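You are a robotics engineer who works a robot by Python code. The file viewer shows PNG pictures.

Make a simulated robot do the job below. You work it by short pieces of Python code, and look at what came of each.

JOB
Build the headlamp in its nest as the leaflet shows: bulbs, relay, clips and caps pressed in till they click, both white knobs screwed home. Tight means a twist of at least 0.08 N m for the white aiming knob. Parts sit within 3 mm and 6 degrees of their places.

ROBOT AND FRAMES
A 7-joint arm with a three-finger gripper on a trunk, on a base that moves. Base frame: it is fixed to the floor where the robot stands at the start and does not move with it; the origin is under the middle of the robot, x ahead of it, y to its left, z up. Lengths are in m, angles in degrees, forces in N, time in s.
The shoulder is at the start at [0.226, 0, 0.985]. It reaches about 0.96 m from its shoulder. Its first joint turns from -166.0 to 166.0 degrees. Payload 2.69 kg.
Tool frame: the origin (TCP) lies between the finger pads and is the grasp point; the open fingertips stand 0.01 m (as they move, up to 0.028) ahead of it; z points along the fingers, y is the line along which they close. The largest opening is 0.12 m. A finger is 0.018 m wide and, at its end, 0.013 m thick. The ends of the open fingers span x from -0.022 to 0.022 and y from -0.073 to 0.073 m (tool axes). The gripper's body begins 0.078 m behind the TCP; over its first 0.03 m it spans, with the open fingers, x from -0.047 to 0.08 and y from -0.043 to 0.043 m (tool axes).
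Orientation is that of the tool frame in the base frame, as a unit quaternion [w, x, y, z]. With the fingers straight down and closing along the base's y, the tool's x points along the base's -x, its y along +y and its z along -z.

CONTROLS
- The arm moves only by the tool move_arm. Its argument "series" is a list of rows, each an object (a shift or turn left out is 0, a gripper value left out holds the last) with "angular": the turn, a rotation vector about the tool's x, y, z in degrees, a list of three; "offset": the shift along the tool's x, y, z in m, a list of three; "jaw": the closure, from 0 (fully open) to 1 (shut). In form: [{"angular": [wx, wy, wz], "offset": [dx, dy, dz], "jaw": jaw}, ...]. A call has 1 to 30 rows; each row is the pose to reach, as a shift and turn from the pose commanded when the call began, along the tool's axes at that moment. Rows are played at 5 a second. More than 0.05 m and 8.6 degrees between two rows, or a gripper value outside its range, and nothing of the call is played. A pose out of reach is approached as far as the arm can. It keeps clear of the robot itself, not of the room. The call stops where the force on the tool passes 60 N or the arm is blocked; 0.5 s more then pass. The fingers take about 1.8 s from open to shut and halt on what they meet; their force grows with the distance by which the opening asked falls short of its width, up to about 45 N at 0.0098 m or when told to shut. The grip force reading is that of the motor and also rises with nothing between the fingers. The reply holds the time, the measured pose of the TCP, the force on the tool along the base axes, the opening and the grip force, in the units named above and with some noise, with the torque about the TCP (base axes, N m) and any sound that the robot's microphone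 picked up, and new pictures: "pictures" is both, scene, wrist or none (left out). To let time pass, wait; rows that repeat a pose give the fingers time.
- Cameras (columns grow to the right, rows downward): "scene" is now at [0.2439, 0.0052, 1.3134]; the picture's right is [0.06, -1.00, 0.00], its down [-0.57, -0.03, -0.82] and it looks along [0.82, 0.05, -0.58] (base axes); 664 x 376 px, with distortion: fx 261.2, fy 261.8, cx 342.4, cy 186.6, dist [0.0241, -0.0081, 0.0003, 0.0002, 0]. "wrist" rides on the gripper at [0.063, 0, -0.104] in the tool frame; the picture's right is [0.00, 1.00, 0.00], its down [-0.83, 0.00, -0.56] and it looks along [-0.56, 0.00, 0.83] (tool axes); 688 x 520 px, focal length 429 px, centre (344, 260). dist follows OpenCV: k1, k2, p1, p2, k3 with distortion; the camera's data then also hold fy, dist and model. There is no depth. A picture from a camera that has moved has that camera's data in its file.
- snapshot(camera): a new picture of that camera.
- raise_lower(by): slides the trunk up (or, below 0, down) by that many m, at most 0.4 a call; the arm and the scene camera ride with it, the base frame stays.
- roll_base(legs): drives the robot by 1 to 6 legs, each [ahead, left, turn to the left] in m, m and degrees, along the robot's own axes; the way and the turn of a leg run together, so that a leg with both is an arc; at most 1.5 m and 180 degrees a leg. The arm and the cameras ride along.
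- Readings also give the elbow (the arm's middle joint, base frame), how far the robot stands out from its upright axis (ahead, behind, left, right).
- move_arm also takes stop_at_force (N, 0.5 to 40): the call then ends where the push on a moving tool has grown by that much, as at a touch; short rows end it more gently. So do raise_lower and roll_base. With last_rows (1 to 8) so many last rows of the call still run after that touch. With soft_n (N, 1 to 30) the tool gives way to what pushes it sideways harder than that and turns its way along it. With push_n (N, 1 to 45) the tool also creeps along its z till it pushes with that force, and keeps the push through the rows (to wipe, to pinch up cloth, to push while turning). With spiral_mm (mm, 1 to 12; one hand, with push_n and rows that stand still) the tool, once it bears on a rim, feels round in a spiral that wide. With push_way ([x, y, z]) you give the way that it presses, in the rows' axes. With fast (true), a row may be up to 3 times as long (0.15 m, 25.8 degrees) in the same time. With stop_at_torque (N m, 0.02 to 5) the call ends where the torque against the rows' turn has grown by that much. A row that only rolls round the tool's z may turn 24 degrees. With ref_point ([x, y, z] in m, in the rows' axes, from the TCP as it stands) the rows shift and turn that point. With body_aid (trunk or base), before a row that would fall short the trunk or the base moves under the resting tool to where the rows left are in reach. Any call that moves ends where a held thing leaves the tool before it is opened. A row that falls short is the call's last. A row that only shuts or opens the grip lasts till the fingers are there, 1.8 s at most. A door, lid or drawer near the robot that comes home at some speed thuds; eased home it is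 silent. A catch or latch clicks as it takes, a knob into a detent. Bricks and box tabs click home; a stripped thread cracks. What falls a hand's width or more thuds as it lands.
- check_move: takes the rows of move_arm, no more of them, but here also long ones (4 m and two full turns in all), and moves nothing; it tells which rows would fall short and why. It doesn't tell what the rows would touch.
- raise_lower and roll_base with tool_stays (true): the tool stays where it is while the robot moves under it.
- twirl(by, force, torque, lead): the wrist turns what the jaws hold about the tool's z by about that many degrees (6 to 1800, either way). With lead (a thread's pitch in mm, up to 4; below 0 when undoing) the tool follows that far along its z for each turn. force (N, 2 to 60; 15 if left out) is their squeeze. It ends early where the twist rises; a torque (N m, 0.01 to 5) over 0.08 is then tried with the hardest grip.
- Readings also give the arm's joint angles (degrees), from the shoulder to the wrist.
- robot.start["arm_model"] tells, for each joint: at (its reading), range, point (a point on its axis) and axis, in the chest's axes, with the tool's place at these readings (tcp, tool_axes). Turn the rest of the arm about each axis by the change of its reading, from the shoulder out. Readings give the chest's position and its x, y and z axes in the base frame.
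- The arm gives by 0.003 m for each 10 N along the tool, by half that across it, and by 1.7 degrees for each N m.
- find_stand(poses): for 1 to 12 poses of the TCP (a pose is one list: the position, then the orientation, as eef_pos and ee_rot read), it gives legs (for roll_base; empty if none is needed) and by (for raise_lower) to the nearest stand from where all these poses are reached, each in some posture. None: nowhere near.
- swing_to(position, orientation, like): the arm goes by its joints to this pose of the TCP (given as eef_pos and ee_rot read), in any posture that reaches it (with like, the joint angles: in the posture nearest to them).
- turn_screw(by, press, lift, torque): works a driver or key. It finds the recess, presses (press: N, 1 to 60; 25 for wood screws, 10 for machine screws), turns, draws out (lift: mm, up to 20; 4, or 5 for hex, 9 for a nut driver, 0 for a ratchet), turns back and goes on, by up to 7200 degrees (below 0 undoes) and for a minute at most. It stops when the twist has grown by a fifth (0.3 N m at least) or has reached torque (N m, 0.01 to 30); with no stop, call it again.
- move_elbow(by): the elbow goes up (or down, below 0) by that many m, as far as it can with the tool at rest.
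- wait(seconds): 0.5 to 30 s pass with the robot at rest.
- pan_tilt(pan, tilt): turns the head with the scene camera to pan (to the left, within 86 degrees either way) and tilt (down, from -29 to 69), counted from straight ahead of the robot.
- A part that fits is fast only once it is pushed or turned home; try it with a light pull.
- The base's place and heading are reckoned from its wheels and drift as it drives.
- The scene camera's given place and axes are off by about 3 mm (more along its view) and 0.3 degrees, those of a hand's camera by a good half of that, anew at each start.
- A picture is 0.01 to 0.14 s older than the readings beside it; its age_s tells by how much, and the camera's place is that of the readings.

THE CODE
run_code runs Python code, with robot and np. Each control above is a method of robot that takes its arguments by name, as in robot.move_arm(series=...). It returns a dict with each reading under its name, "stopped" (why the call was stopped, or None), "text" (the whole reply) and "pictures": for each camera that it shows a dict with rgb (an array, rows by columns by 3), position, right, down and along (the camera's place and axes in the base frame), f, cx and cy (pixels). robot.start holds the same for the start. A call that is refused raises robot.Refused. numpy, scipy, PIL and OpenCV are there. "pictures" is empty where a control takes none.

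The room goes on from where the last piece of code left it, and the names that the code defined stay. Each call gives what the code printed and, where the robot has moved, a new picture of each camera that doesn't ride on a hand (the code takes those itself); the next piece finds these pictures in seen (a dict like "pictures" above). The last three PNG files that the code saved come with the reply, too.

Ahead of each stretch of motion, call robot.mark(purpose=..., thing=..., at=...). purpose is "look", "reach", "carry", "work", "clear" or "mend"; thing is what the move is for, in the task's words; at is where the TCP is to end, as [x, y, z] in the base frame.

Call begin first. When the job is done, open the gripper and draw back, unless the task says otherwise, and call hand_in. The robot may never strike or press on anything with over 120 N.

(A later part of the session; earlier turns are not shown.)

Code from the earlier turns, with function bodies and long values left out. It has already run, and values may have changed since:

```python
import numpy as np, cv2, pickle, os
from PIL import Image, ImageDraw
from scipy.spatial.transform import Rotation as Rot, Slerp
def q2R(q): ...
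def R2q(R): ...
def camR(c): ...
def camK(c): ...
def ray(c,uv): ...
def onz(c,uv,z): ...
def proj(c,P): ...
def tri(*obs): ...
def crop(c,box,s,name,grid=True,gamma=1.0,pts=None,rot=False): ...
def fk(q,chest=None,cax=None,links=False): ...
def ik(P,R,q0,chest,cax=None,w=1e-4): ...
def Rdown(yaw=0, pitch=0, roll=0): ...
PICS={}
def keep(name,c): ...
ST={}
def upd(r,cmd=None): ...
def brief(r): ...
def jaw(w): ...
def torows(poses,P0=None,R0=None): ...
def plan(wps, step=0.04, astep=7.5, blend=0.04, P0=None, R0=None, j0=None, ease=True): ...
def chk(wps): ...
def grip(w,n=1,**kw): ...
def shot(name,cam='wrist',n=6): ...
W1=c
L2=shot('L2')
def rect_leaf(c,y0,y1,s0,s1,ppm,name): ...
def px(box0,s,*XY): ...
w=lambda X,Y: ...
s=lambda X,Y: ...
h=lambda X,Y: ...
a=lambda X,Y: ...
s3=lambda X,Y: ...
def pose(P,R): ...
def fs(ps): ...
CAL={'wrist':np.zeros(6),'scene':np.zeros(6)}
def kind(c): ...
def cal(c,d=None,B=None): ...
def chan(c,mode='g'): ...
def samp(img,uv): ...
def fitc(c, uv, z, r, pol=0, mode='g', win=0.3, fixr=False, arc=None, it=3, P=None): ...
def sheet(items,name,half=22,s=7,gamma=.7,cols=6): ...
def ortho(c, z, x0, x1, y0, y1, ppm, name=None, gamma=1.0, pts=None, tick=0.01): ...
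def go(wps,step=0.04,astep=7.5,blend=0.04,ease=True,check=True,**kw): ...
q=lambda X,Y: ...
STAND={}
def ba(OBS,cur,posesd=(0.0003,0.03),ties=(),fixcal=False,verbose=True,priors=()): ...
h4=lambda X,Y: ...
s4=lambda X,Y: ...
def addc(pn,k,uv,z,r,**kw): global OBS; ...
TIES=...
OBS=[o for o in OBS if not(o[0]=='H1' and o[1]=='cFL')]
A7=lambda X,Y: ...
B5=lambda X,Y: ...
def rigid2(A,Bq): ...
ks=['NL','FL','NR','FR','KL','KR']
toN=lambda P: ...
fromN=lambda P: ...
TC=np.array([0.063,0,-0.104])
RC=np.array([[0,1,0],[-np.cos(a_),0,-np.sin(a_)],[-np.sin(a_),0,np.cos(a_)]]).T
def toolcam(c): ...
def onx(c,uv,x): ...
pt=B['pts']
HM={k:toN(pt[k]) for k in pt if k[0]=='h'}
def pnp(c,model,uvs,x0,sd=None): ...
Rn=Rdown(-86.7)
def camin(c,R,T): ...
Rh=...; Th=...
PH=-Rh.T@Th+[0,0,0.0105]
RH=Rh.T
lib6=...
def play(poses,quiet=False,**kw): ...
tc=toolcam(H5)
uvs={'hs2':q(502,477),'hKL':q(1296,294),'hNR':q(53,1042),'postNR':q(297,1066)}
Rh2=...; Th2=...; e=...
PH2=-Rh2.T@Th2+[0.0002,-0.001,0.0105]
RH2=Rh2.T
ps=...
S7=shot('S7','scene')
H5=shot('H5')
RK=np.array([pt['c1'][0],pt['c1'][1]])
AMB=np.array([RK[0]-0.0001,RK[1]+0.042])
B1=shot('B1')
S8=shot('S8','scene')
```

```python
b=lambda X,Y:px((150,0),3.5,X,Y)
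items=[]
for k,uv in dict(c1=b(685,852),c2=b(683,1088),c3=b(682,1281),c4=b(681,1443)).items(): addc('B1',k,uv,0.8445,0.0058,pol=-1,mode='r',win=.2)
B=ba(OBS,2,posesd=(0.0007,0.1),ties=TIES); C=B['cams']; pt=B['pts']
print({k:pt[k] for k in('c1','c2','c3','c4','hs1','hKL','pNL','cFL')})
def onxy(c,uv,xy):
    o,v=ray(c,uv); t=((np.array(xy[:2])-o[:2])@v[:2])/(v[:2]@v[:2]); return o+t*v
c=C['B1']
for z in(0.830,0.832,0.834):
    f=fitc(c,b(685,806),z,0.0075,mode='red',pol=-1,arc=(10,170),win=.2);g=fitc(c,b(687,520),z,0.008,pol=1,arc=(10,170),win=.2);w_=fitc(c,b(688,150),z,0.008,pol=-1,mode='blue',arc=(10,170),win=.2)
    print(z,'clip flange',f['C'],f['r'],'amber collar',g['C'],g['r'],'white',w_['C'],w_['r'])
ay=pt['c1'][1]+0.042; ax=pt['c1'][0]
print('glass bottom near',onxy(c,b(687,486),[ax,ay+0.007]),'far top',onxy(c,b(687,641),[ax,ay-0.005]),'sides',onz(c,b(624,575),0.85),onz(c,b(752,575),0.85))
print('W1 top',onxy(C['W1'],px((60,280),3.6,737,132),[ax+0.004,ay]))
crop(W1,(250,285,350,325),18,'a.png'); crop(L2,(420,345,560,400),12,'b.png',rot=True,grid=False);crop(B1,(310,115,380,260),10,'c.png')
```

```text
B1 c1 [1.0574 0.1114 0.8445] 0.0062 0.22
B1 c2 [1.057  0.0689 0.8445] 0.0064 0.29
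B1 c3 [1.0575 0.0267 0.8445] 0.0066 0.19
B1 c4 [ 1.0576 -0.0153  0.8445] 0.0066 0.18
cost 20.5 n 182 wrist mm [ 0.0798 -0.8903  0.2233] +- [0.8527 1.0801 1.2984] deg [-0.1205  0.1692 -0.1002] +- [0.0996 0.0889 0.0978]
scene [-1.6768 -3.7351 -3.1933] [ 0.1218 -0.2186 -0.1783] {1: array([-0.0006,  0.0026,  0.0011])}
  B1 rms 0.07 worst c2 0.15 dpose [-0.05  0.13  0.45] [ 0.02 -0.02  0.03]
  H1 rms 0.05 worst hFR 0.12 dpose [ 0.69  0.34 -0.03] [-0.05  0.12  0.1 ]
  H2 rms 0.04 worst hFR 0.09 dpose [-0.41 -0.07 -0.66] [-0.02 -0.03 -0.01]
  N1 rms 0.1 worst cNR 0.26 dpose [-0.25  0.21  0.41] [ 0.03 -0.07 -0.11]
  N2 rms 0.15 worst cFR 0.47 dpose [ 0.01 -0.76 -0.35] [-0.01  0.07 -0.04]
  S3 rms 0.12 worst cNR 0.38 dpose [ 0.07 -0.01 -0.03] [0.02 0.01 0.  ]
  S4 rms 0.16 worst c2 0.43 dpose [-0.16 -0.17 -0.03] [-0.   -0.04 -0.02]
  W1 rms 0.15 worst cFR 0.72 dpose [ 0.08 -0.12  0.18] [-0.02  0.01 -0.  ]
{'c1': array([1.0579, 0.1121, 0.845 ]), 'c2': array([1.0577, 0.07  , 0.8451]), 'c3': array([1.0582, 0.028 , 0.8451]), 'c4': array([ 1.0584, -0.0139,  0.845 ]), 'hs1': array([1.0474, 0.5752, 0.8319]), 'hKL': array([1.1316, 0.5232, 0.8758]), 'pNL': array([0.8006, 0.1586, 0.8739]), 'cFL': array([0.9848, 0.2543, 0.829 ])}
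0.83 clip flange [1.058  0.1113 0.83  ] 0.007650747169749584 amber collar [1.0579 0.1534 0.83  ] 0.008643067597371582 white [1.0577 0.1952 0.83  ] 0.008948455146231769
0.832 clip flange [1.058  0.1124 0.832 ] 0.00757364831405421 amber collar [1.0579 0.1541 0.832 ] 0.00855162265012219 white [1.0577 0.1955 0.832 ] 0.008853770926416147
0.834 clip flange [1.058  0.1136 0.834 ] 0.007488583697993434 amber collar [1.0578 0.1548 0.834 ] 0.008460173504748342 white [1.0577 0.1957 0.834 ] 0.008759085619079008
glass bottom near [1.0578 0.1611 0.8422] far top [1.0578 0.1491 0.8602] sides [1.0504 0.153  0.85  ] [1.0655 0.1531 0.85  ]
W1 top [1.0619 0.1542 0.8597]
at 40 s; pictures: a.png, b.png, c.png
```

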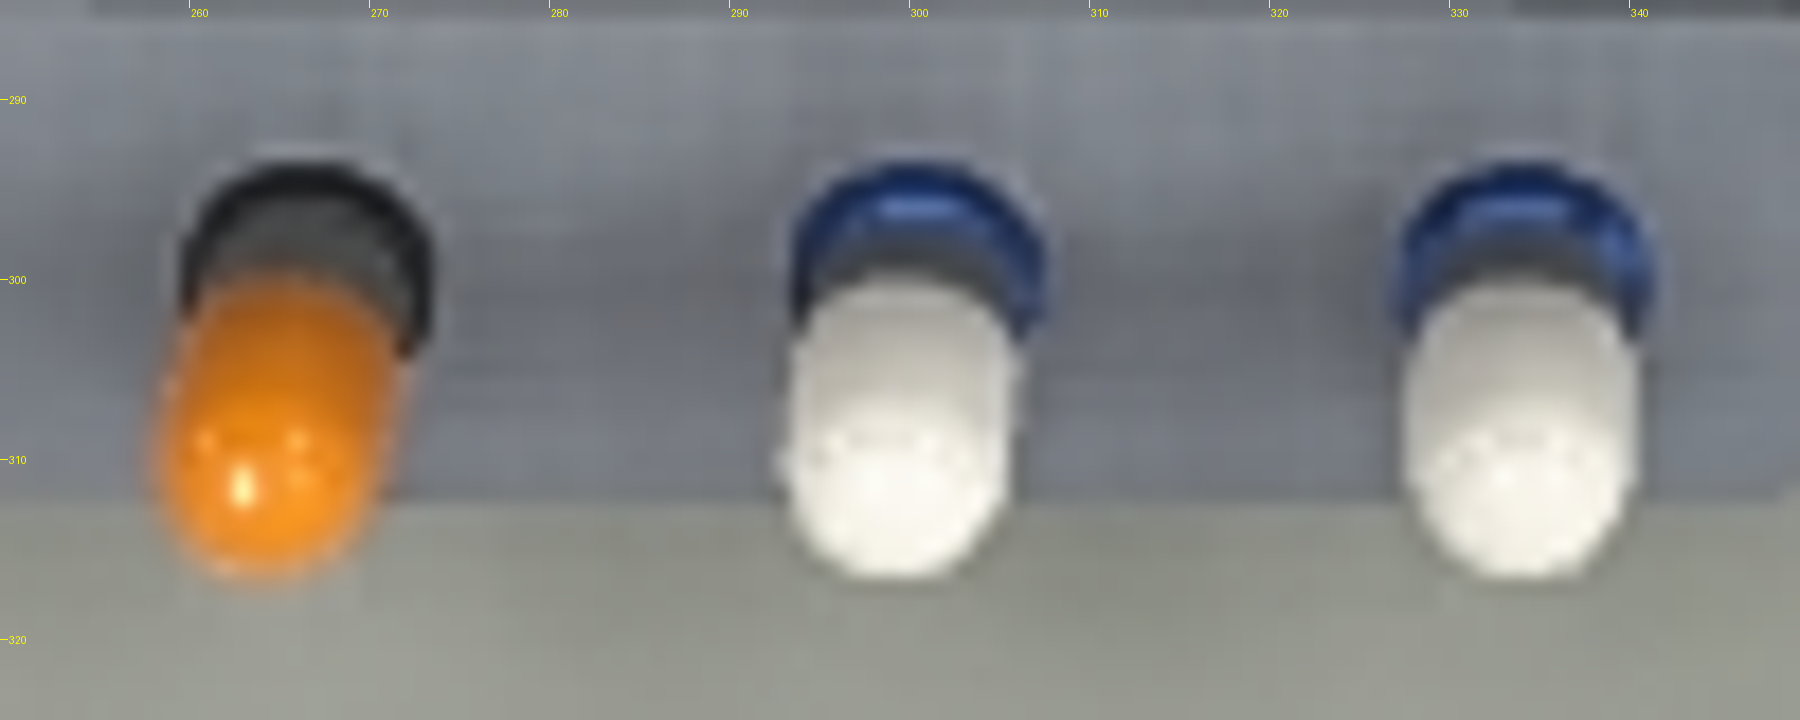

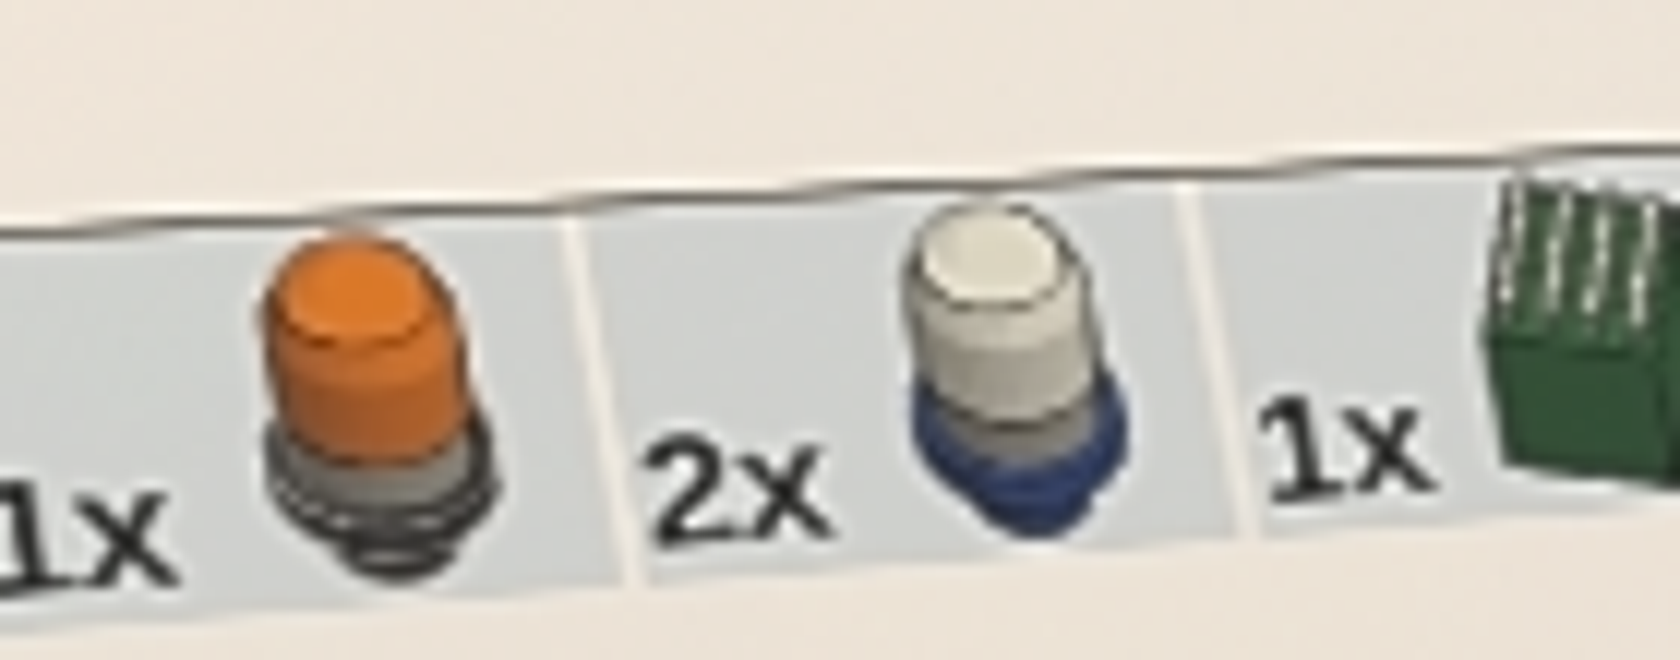

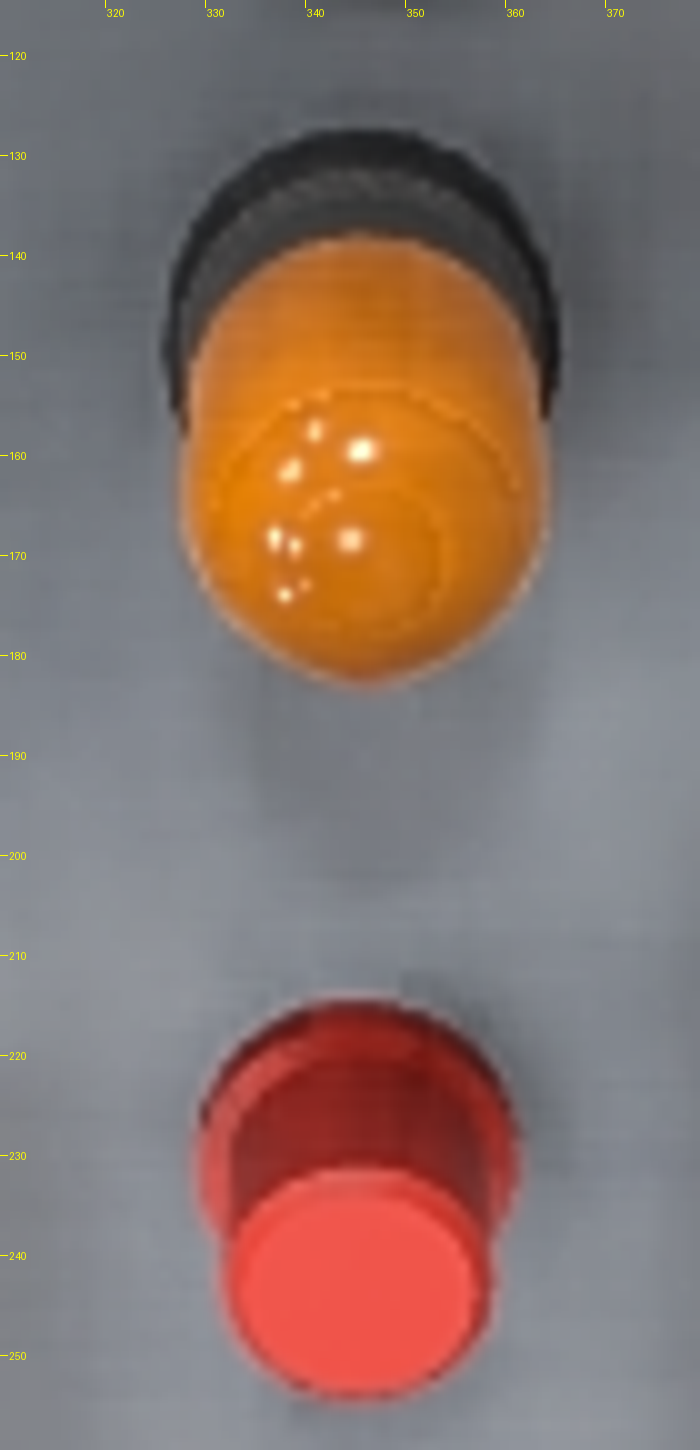

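```python
CAL['wrist']=B['wrist'].copy();CAL['scene']=B['scene'].copy()
lib7 = r'''
def toolpose(c):
    R=camR(c)@RC.T; return np.array(c['position'])-R@TC,R
def aim(c,target,ref=(0,0,0)):
    # commanded TCP position that brings the tool point ref onto target (both as the calibrated wrist picture c sees them)
    P,R=toolpose(c); return c['cP']+np.array(target)-(P+R@np.array(ref,float))
'''
open('lib7.py','w').write(lib7); exec(lib7)
c=cal(B1); g=fitc(c,b(687,520),0.832,0.0085,pol=1,arc=(10,170),win=.2); f1=fitc(c,b(685,852),0.845,0.006,pol=-1,mode='r',win=.2)
print(g['C'],f1['C'],toolpose(B1)[0],B1['P'],B1['cP'])
tgt=np.array([g['C'][0],(g['C'][1]+f1['C'][1]+0.042)/2,0.869])
Gb=aim(B1,tgt);print(tgt,Gb)
r=go([(Gb,None,None)],step=0.02,stop_at_force=6)
B2=shot('B2')
r=grip(0.0065)
B3=shot('B3')
robot.mark(purpose='carry',thing='amber bulb',at=[0.858,0.131,0.88])
r=go([(Gb+[0,0,0.03],None,None)],step=0.015)
B4=shot('B4')
ims=[crop(x,(270,120,420,300),4,'/tmp/_t.bmp') for x in(B2,B3,B4)]
o=Image.new('RGB',(1800,720));[o.paste(im,(600*i,0)) for i,im in enumerate(ims)];o.save('a.png')
S9=shot('S9','scene');crop(S9,(330,80,410,145),14,'b.png')
```

```text
[1.058  0.1543 0.832 ] [1.0581 0.1122 0.845 ] [1.0564 0.1552 0.9156] [1.0574 0.1561 0.9158] [1.0572 0.1539 0.915 ]
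[1.058  0.1543 0.869 ] [1.0588 0.153  0.8684]
t 41.8 P [1.058, 0.1541, 0.8673] ypr [-90.   -0.2   0.2] F [0.3, -0.3, 0.0] T [0.02, 0.03, -0.02] w 0.0297 g 0.0 q [54.8, 104.8, -84.5, 100.0, -74.5, 92.4, -43.4]  
   > joints allow a turn about the tool's z of: [220.0, -130.0]
t 43.0 P [1.058, 0.154, 0.8673] ypr [-90.   -0.2   0.2] F [0.3, -0.3, -0.7] T [0.04, -0.04, 0.01] w 0.0137 g 29.3 q [54.8, 104.8, -84.5, 100.0, -74.5, 92.3, -43.4]  
   > mean force: [-0.03, 0.17, -0.25]
   > joints allow a turn about the tool's z of: [220.0, -130.0]
t 44.2 P [1.0586, 0.1544, 0.8991] ypr [-90.   -0.3   0.2] F [-0.6, 0.7, 0.5] T [-0.01, 0.02, -0.05] w 0.0137 g 29.3 q [54.6, 106.9, -82.1, 98.3, -72.1, 94.7, -44.1]  
   > joints allow a turn about the tool's z of: [220.0, -130.0]
at 44 s; pictures: scene, a.png, b.png
```

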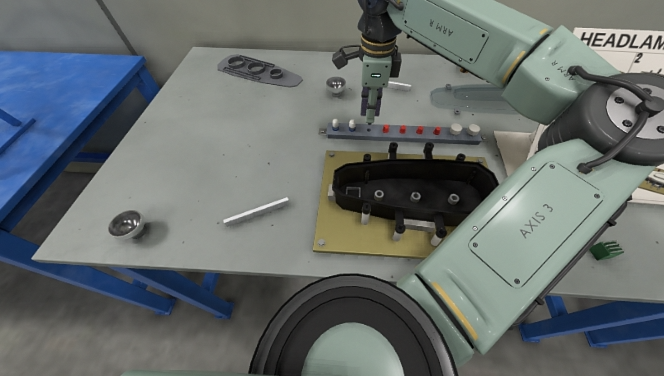

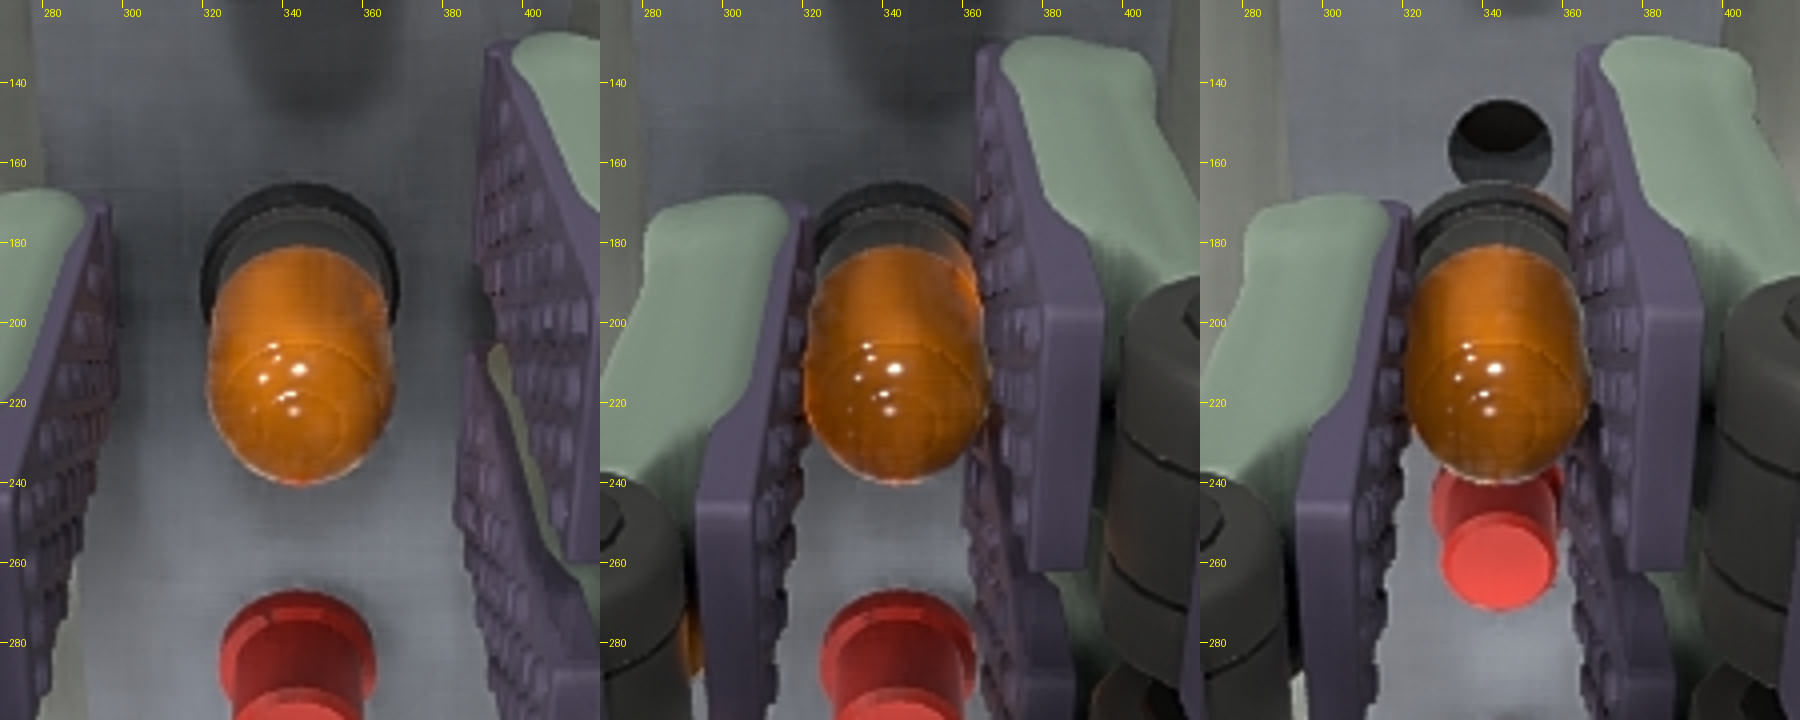

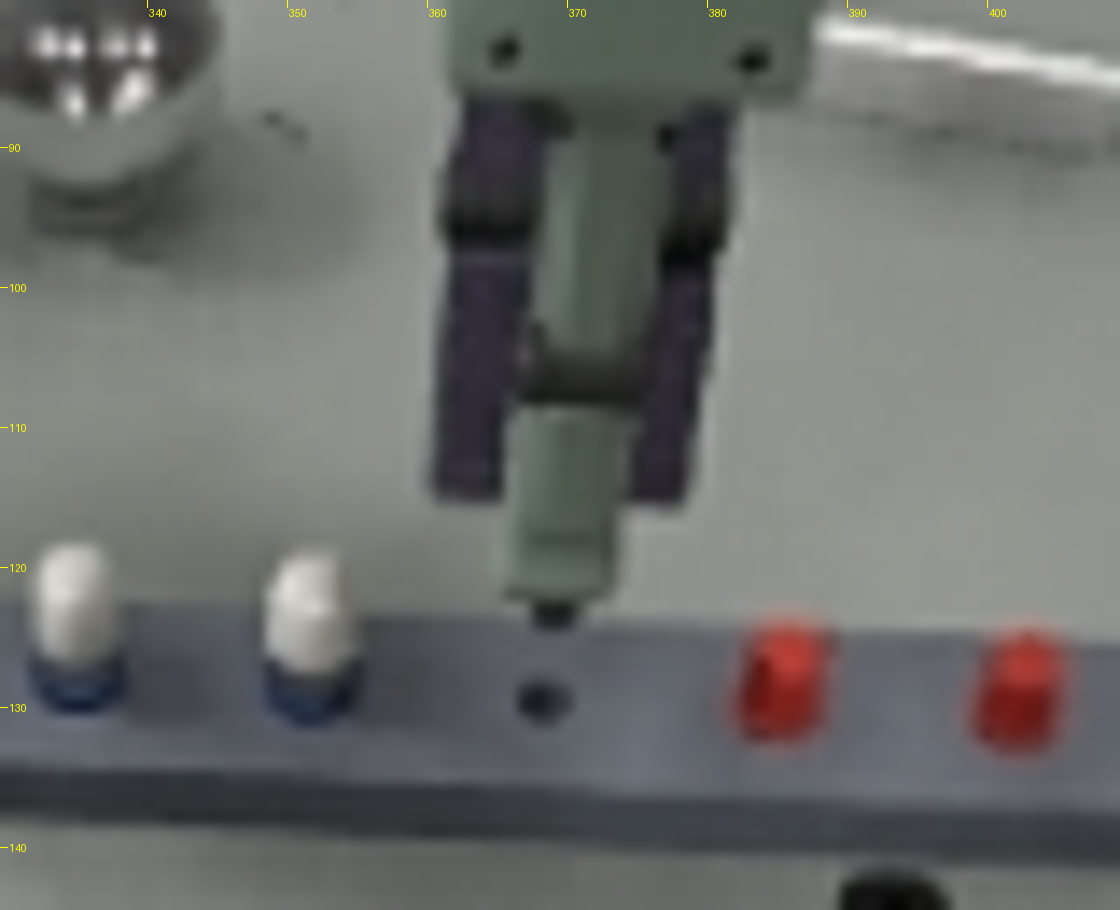

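```python
t,R2,T2,e=rigid2([pt['h'+k] for k in ks],[pt['p'+k] for k in ks])
DZ=0.0105
HM={k:toN(pt[k])+[0,0,DZ] for k in pt if k[0]=='h'}; NEST={k:pt[k].copy() for k in pt if k[0]=='p'}
for k,uv in dict(postNR=B5(561,1008),postFR=B5(1129,1019),postFL=A7(1098,971),postNL=A7(323,943)).items(): HM[k]=toN(onz(C['H1'],uv,0.8608))+[0,0,DZ]
print(HM)
def intool(c,P):
    T,R=toolpose(c); return R.T@(np.array(P)-T)
def show(c,P,name='a.png',half=70,s=7,gamma=.8,pts=None):
    u=proj(c,P)[0]; x0,y0=int(u[0])-half,int(u[1])-half; return crop(c,(x0,y0,x0+2*half,y0+2*half),s,name,gamma=gamma,pts=pts)
c=cal(B4); hole=fitc(c,px((270,120),4,300,147),0.8315,0.005,pol=1,arc=(-40,220),win=.25); print(hole['C'],hole['r'],intool(B4,hole['C']))
c=cal(B3); col=fitc(c,px((270,120),4,297,275),0.8315,0.0085,pol=1,arc=(40,140),win=.15,fixr=True); print(col['C'],intool(B3,col['C']),toolpose(B3)[0],toolpose(B4)[0])
HB=HM['hs1']+[0,0,0.0675]
robot.mark(purpose='carry',thing='amber bulb',at=list(HM['hs1']+[0,0,0.0375]))
off=Gb-tgt
r=go([([1.04,0.153,0.955],None,None),(HB+off+[0.01,0,0.045],None,None),(HB+off,None,None)],step=0.035,blend=0.03)
B5_=shot('B5'); c=cal(B5_)
f=fitc(c,None,HM['hs1'][2],0.009,pol=-1,arc=(10,170),win=.25,P=HM['hs1']); g=fitc(c,None,HM['hs1'][2],0.0052,pol=1,arc=(-10,190),win=.3,P=f['C'])
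print(f['C'],f['r'],g['C'],g['r'],intool(B5_,f['C']),intool(B5_,g['C']))
crop(B5_,(200,0,490,450),3.5,'a.png',gamma=.7,pts=np.r_[f['out'],g['out'],proj(c,list(HM.values()))])
```

```text
{'hFL': array([0.9184, 0.1592, 0.8864]), 'hFR': array([ 0.9314, -0.0309,  0.8864]), 'hKL': array([0.9538, 0.1043, 0.8863]), 'hKR': array([0.9582, 0.0293, 0.8863]), 'hNL': array([0.8004, 0.1586, 0.8864]), 'hNR': array([ 0.7864, -0.0314,  0.8865]), 'hs1': array([0.8584, 0.1309, 0.8424]), 'hs2': array([0.859 , 0.0568, 0.8424]), 'hs3': array([ 0.8594, -0.0194,  0.8424]), 'postNR': array([ 0.8133, -0.057 ,  0.8713]), 'postFR': array([ 0.9052, -0.0558,  0.8713]), 'postFL': array([0.8923, 0.1573, 0.8713]), 'postNL': array([0.8244, 0.157 , 0.8713])}
[1.0586 0.154  0.8315] 0.00540428982620063 [-0.0006  0.0008  0.0682]
[1.0585 0.1548 0.8315] [-0.0001  0.0001  0.0367] [1.0583 0.1546 0.8682] [1.0574 0.1541 0.8997]
t 46.4 P [0.8599, 0.1313, 0.9067] ypr [-90.   -0.2   0.2] F [1.3, 0.8, 0.5] T [0.01, -0.01, -0.01] w 0.0137 g 28.9 q [81.4, 106.0, -66.4, 134.1, -62.2, 94.5, -32.4]  
   > joints allow a turn about the tool's z of: [30.0, -150.0]
[0.8582 0.1306 0.8424] 0.009317329242745129 [0.8581 0.1308 0.8424] 0.005405035286473497 [-0.0009 -0.0012  0.0652] [-0.0008 -0.0013  0.0652]
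at 46 s; pictures: scene, a.png
```

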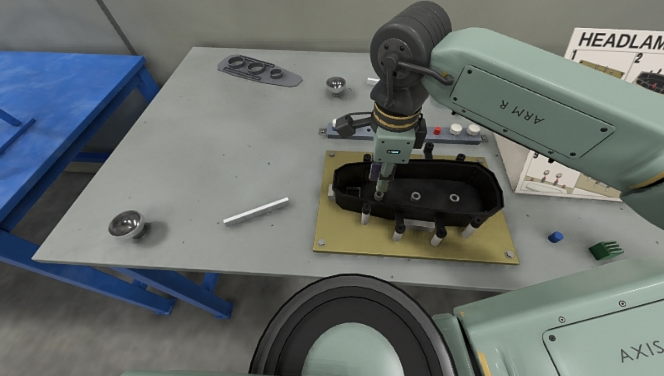

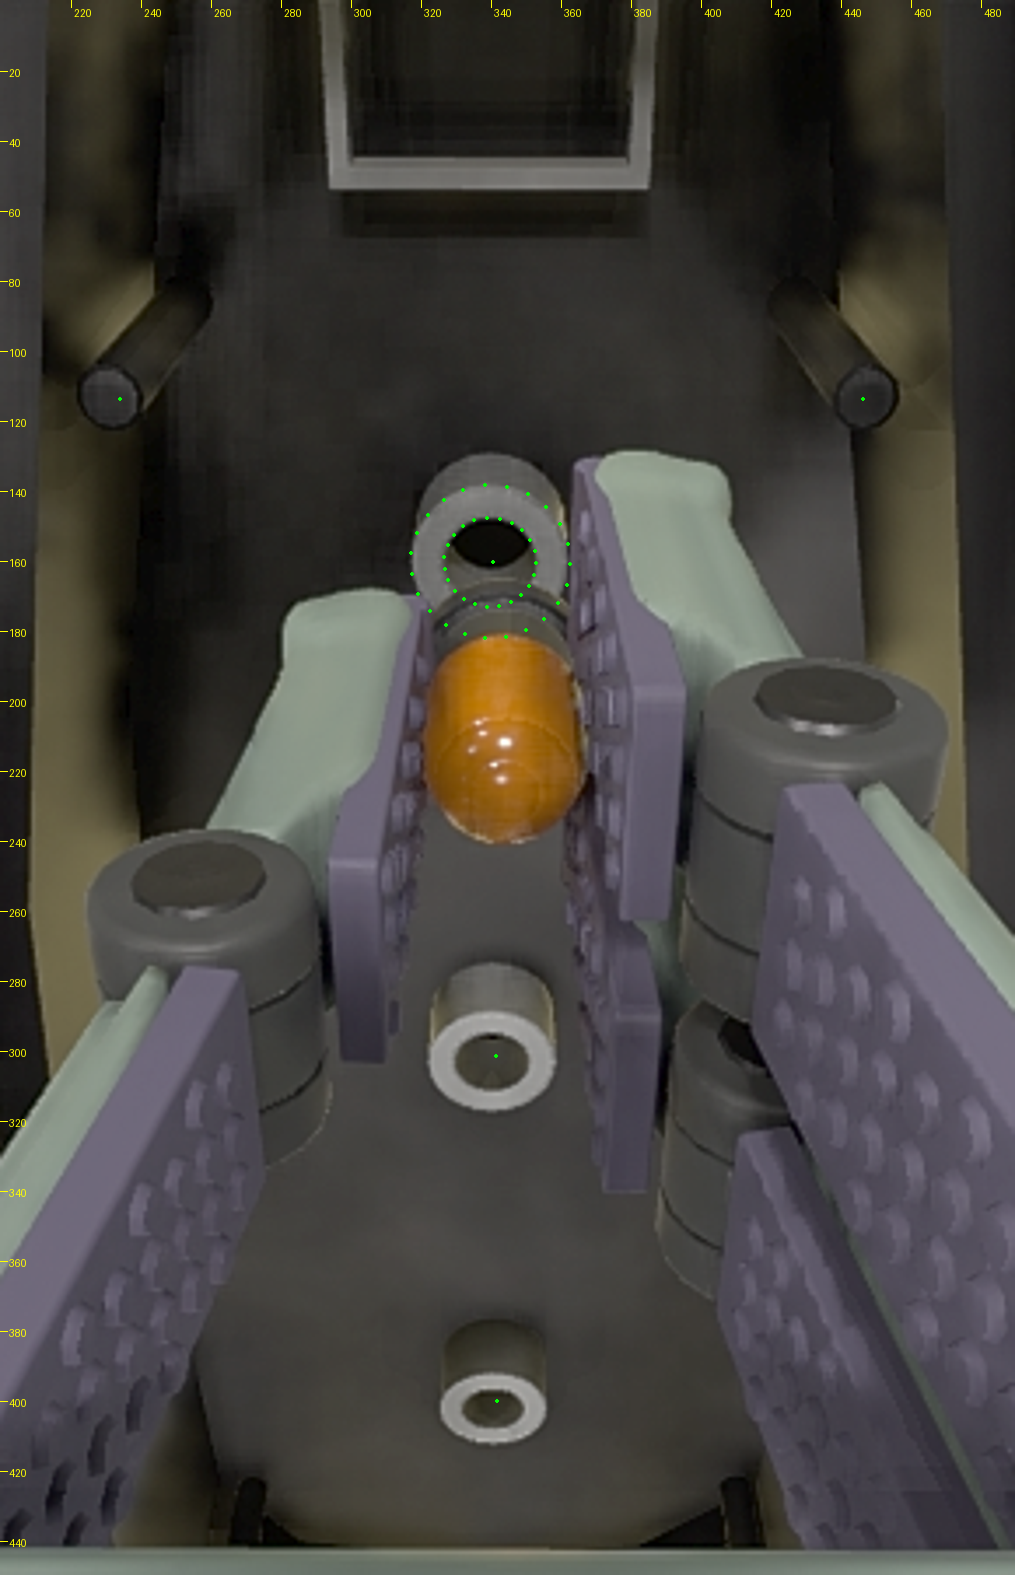

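```python
robot.mark(purpose='work',thing='amber bulb',at=list(HM['hs1']+[0,0,0.0367]))
S=(f['C']+g['C'])/2
Pin=aim(B5_,S,(0,0.0001,0.0367));print(Pin)
r=go([(Pin+[0,0,0.013],None,None)],step=0.01)
B6=shot('B6');c=cal(B6)
f=fitc(c,None,HM['hs1'][2],0.0093,pol=-1,arc=(30,150),win=.2,P=S,fixr=True); f2=fitc(c,None,HM['hs2'][2],0.009,pol=-1,win=.2,P=HM['hs2'])
print(intool(B6,f['C']),intool(B6,f2['C']+HM['hs1']-HM['hs2']),f['C'],f2['C'],toolpose(B6)[0])
crop(B6,(270,120,420,350),6,'a.png',gamma=.7,pts=np.r_[f['out'],f2['out']])
```

```text
[0.858  0.129  0.8808]
t 47.4 P [0.8582, 0.1285, 0.8947] ypr [-90.   -0.3   0.2] F [0.3, 0.0, 0.5] T [0.02, -0.01, 0.0] w 0.0137 g 29.2 q [81.6, 105.1, -68.1, 135.3, -63.9, 93.5, -32.2]  
   > joints allow a turn about the tool's z of: [40.0, -150.0]
[ 0.0005 -0.      0.0511] [-0.0005 -0.0004  0.0511] [0.8588 0.1309 0.8424] [0.8589 0.0559 0.8424] [0.8587 0.1301 0.8935]
at 47 s; pictures: scene, a.png
```

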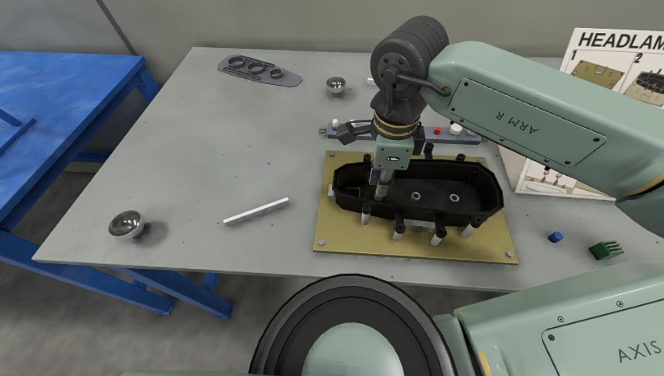

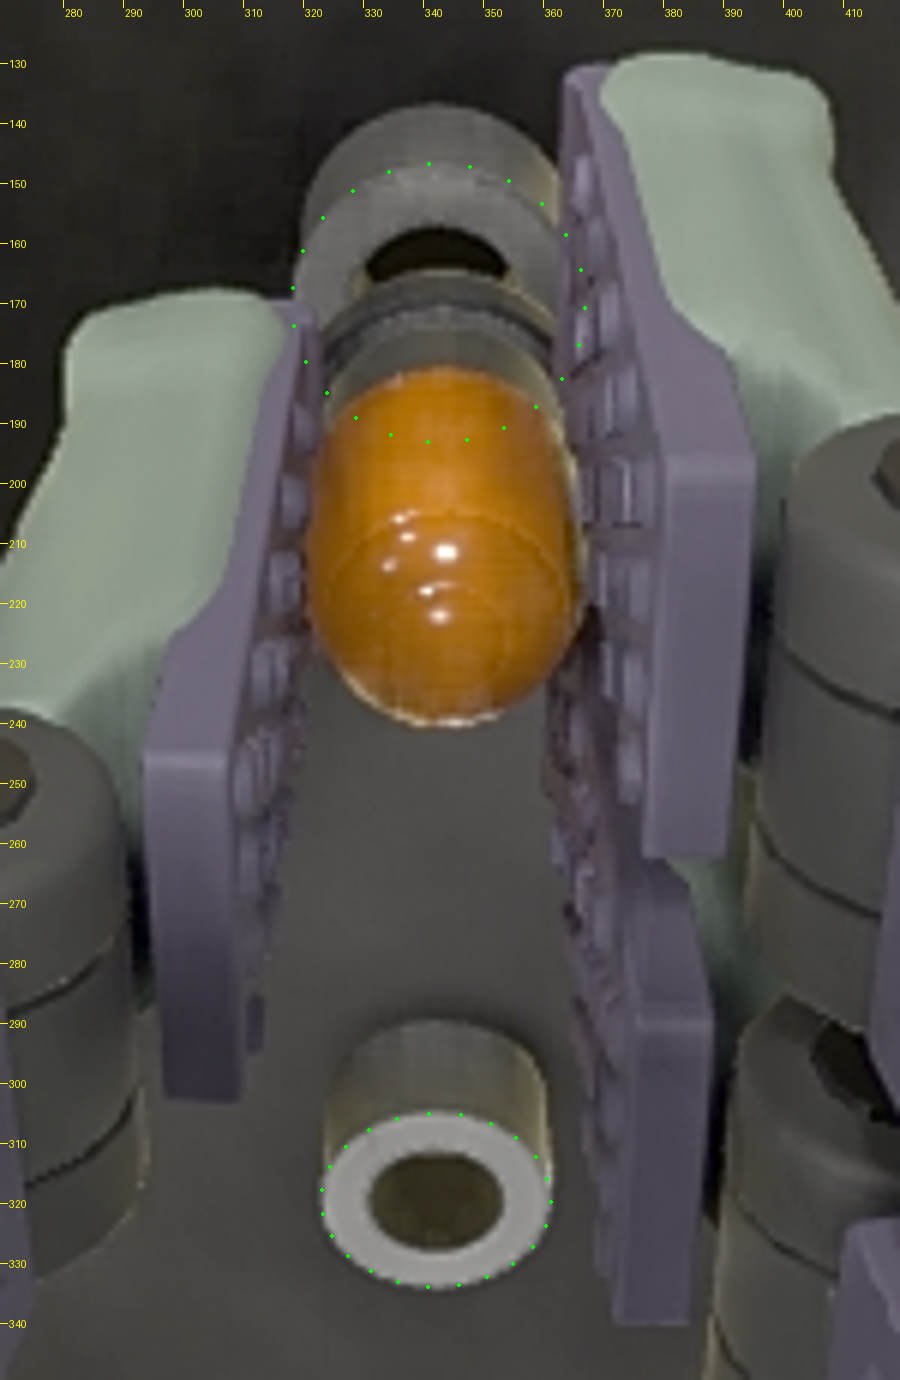

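```python
P0=ST['cP'].copy()
r=go([(P0+[-0.0001,0.0001,-0.017],None,None)],step=0.003,ease=False,stop_at_force=6)
B7=shot('B7');print(toolpose(B7)[0],'seat z',0.8424+0.0367)
crop(B7,(270,120,420,350),5,'a.png',gamma=.7)
```

```text
t 49.2 P [0.8587, 0.1296, 0.8833] ypr [-90.   -0.3   0.2] F [-0.1, 0.5, -0.4] T [0.01, -0.03, 0.0] w 0.0137 g 29.3 q [81.6, 104.5, -69.7, 136.3, -65.4, 92.6, -31.8] STOP: stopped in row 6: the force on the tool changed by as much as was asked; the commanded pose now lies on the row's line, as far along as the tool got
   > joints allow a turn about the tool's z of: [40.0, -150.0]
   > heard: snap
   > stopped in row 6: the force on the tool changed by as much as was asked; the commanded pose now lies on the row's line, as far along as the tool got
[0.8579 0.1317 0.8829] seat z 0.8791
at 49 s; pictures: scene, a.png
```

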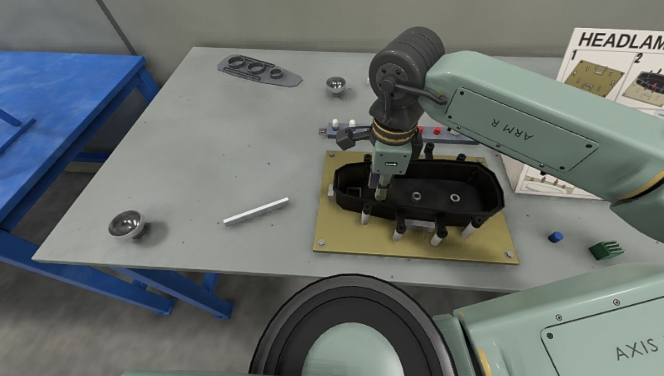

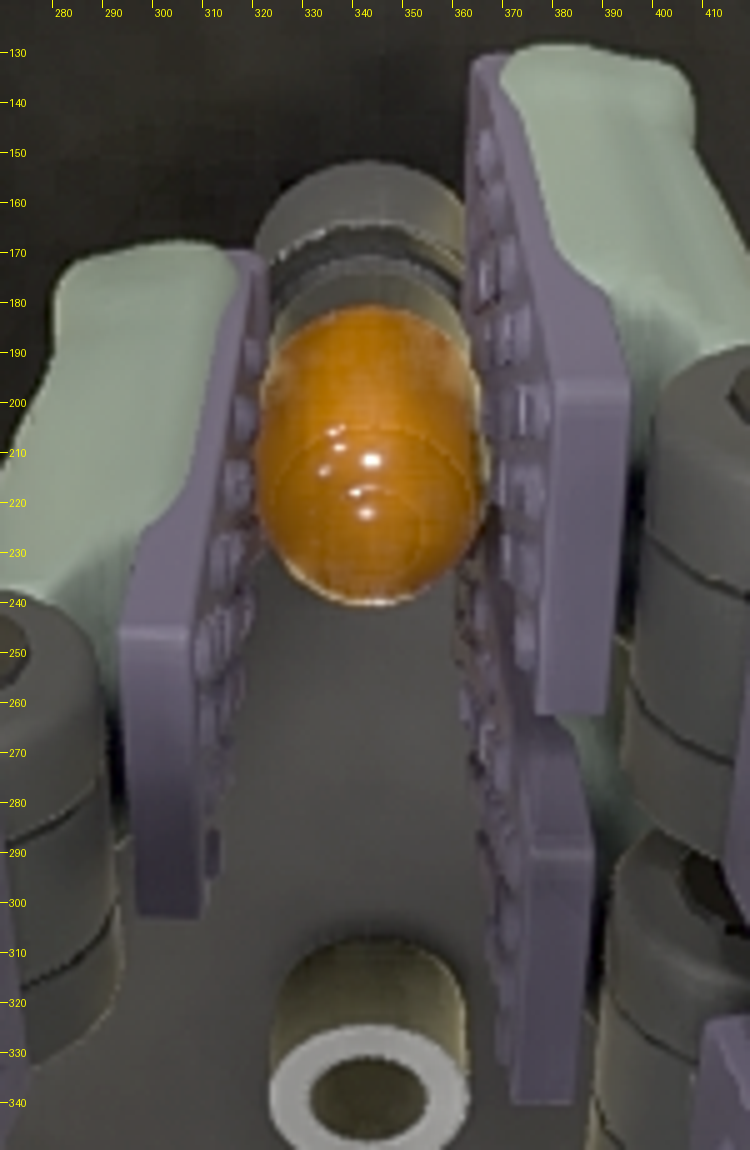

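```python
def dz_rows(dzs,**kw):
    P0=ST['cP'].copy(); return play([(P0+[0,0,d],ST['cR'],None) for d in dzs],**kw)
def zc(n): 
    c=shot(n,n=2); return toolpose(c)[0]
P0=ST['cP'].copy()
r=dz_rows([-0.003,-0.005,-0.005,-0.005]); print(zc('t1'))
r=dz_rows([0.004,0.0065,0.0065,0.0065,0.0065]); print(zc('t2'))
ims=[crop(x,(270,120,420,350),4,'/tmp/_t.bmp',gamma=.7) for x in(B7,PICS['t1'],PICS['t2'])]
o=Image.new('RGB',(1800,920));[o.paste(im,(600*i,0)) for i,im in enumerate(ims)];o.save('a.png')
```

```text
t 50.1 P [0.8586, 0.1296, 0.8832] ypr [-90.   -0.3   0.3] F [-1.4, -0.6, 13.8] T [0.01, 0.0, 0.0] w 0.0137 g 28.4 q [81.6, 104.4, -69.8, 136.3, -65.6, 92.6, -31.8]  
   > mean force: [-0.25, -0.05, 13.85]
   > joints allow a turn about the tool's z of: [50.0, -140.0]
[0.8578 0.1316 0.8828]
t 51.2 P [0.8587, 0.1295, 0.8835] ypr [-90.   -0.3   0.2] F [0.8, -0.4, -2.4] T [0.03, -0.05, 0.0] w 0.0137 g 29.0 q [81.6, 104.5, -69.6, 136.2, -65.4, 92.7, -31.8]  
   > mean force: [-0.02, 0.04, -2.19]
   > joints allow a turn about the tool's z of: [40.0, -150.0]
[0.8579 0.1316 0.8832]
at 51 s; pictures: scene, a.png
```

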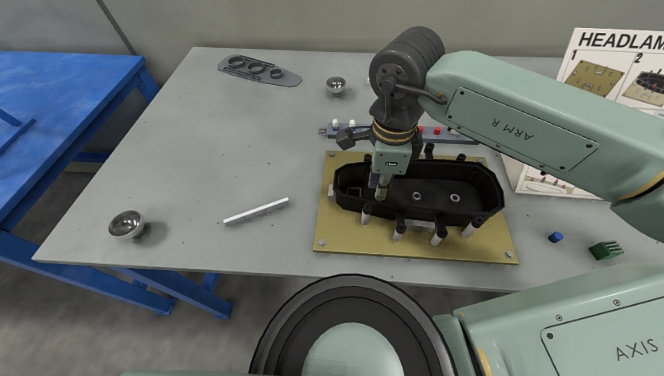

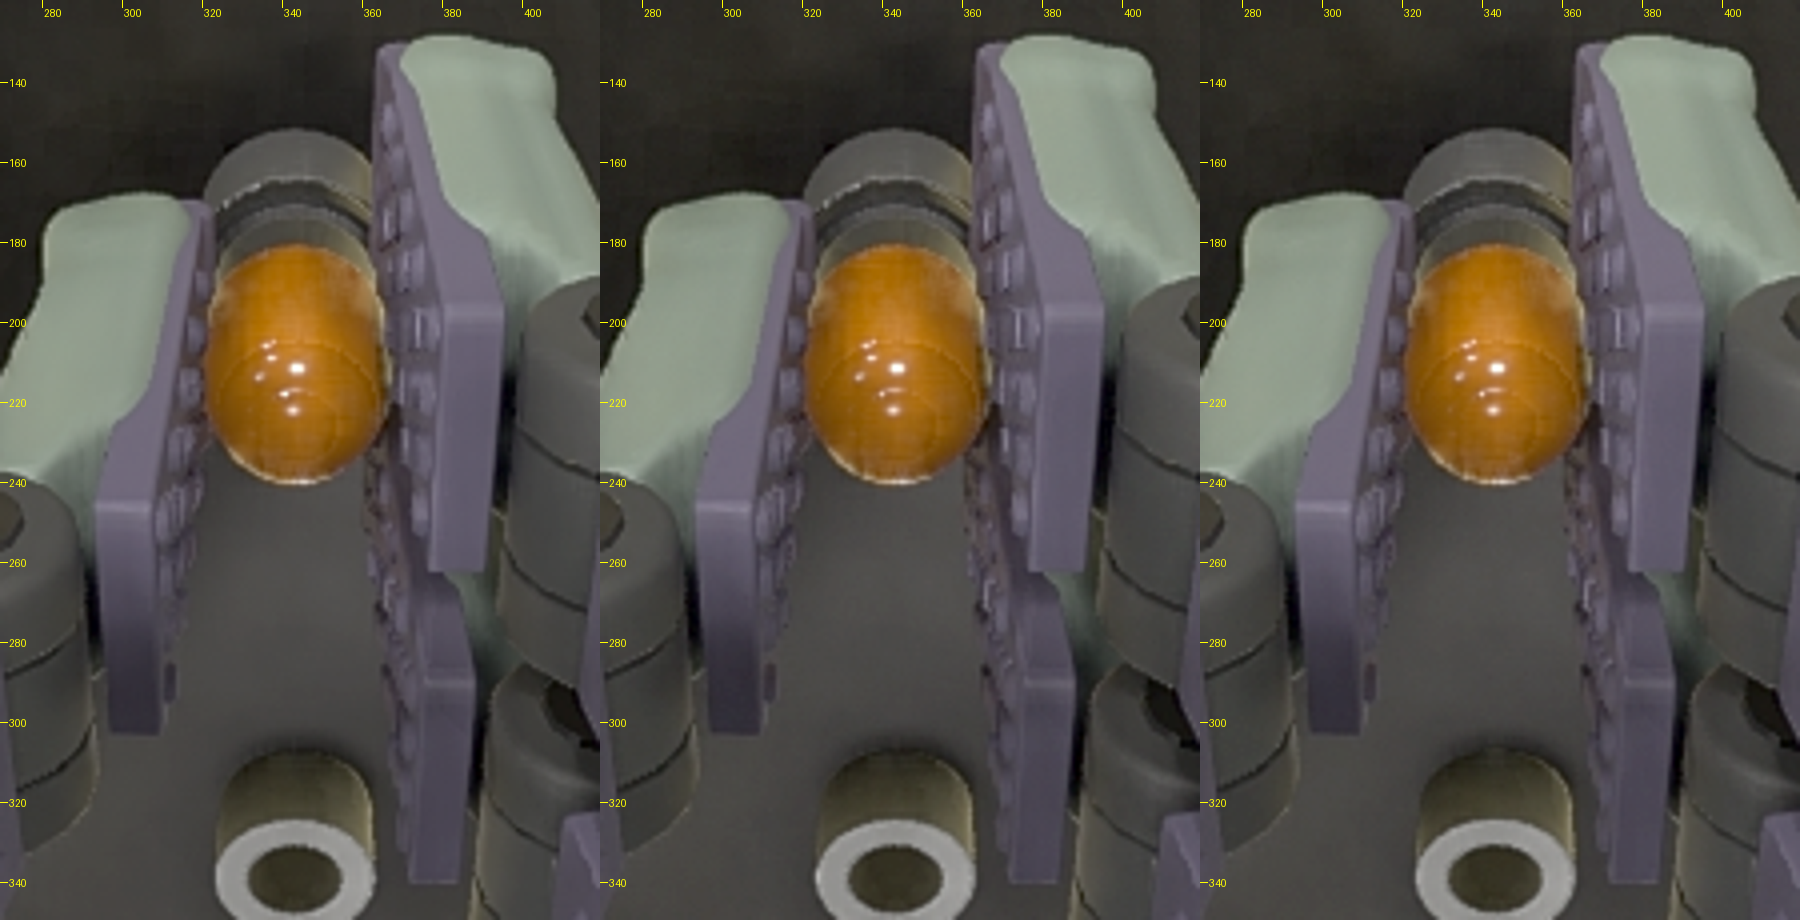

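```python
c=cal(B7)
for z in(0.8424,0.844,0.846):
    f2=fitc(c,None,z,0.009,pol=-1,win=.25,P=HM['hs2']); print(z,f2['C'],f2['r'],intool(B7,f2['C']))
def release(w,dz=0.0,thing=''):
    robot.mark(purpose='clear',thing=thing,at=[float(x) for x in ST['P']+[0,0,0.06]])
    r=robot.move_arm(series=[{'offset':[0,0,-dz],'jaw':jaw(w)}]*3) if dz else robot.move_arm(series=[{'jaw':jaw(w)}])
    ST['jaw']=jaw(w); upd(r,(ST['cP']+ST['cR']@[0,0,-dz],ST['cR'])); brief(r); return r
release(0.028,-0.0013,'amber bulb')
def pick_bulb(y,name):
    robot.mark(purpose='reach',thing='white bulb',at=[1.058,y,0.869])
    P=ST['cP'].copy(); G=np.array([1.058,y,0.869])+off
    go([([P[0],P[1],0.945],None,None),(G+[-0.02,0,0.076],None,None),(G+[0,0,0.04],None,None)],step=0.035,blend=0.03)
    p=shot(name+'a');c=cal(p)
    g=fitc(c,None,0.8315,0.0086,pol=-1,mode='blue',arc=(20,160),win=.3,P=[1.058,y]); print(g['C'],g['r'],g['res'])
    show(c,g['C'],'a.png',pts=g['out'])
    return p,g
p,g=pick_bulb(0.1962,'Bw1')
```

```text
0.8424 [0.8586 0.0549 0.8424] 0.009161179974483565 [-0.077   0.0004  0.04  ]
0.844 [0.8586 0.0564 0.844 ] 0.009059538863059349 [-0.0755  0.0004  0.0384]
0.846 [0.8586 0.0584 0.846 ] 0.008932497773225438 [-0.0735  0.0004  0.0364]
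t 52.0 P [0.8587, 0.1295, 0.8828] ypr [-90.   -0.3   0.2] F [0.6, -0.9, 0.0] T [-0.03, 0.0, 0.06] w 0.0278 g 0.0 q [81.6, 104.4, -69.7, 136.3, -65.5, 92.6, -31.8]  
   > mean force: [0.0, 0.21, 0.13]
   > joints allow a turn about the tool's z of: [40.0, -140.0]
t 54.4 P [1.059, 0.1968, 0.9083] ypr [-90.   -0.2   0.1] F [-0.1, 0.3, -0.4] T [0.0, 0.01, -0.01] w 0.0278 g 0.1 q [49.7, 108.7, -82.5, 97.3, -70.3, 94.4, -40.1]  
   > joints allow a turn about the tool's z of: [210.0, -130.0]
[1.0584 0.1956 0.8315] 0.008540372031993518 0.05490967867541964
at 54 s; pictures: scene, a.png
```

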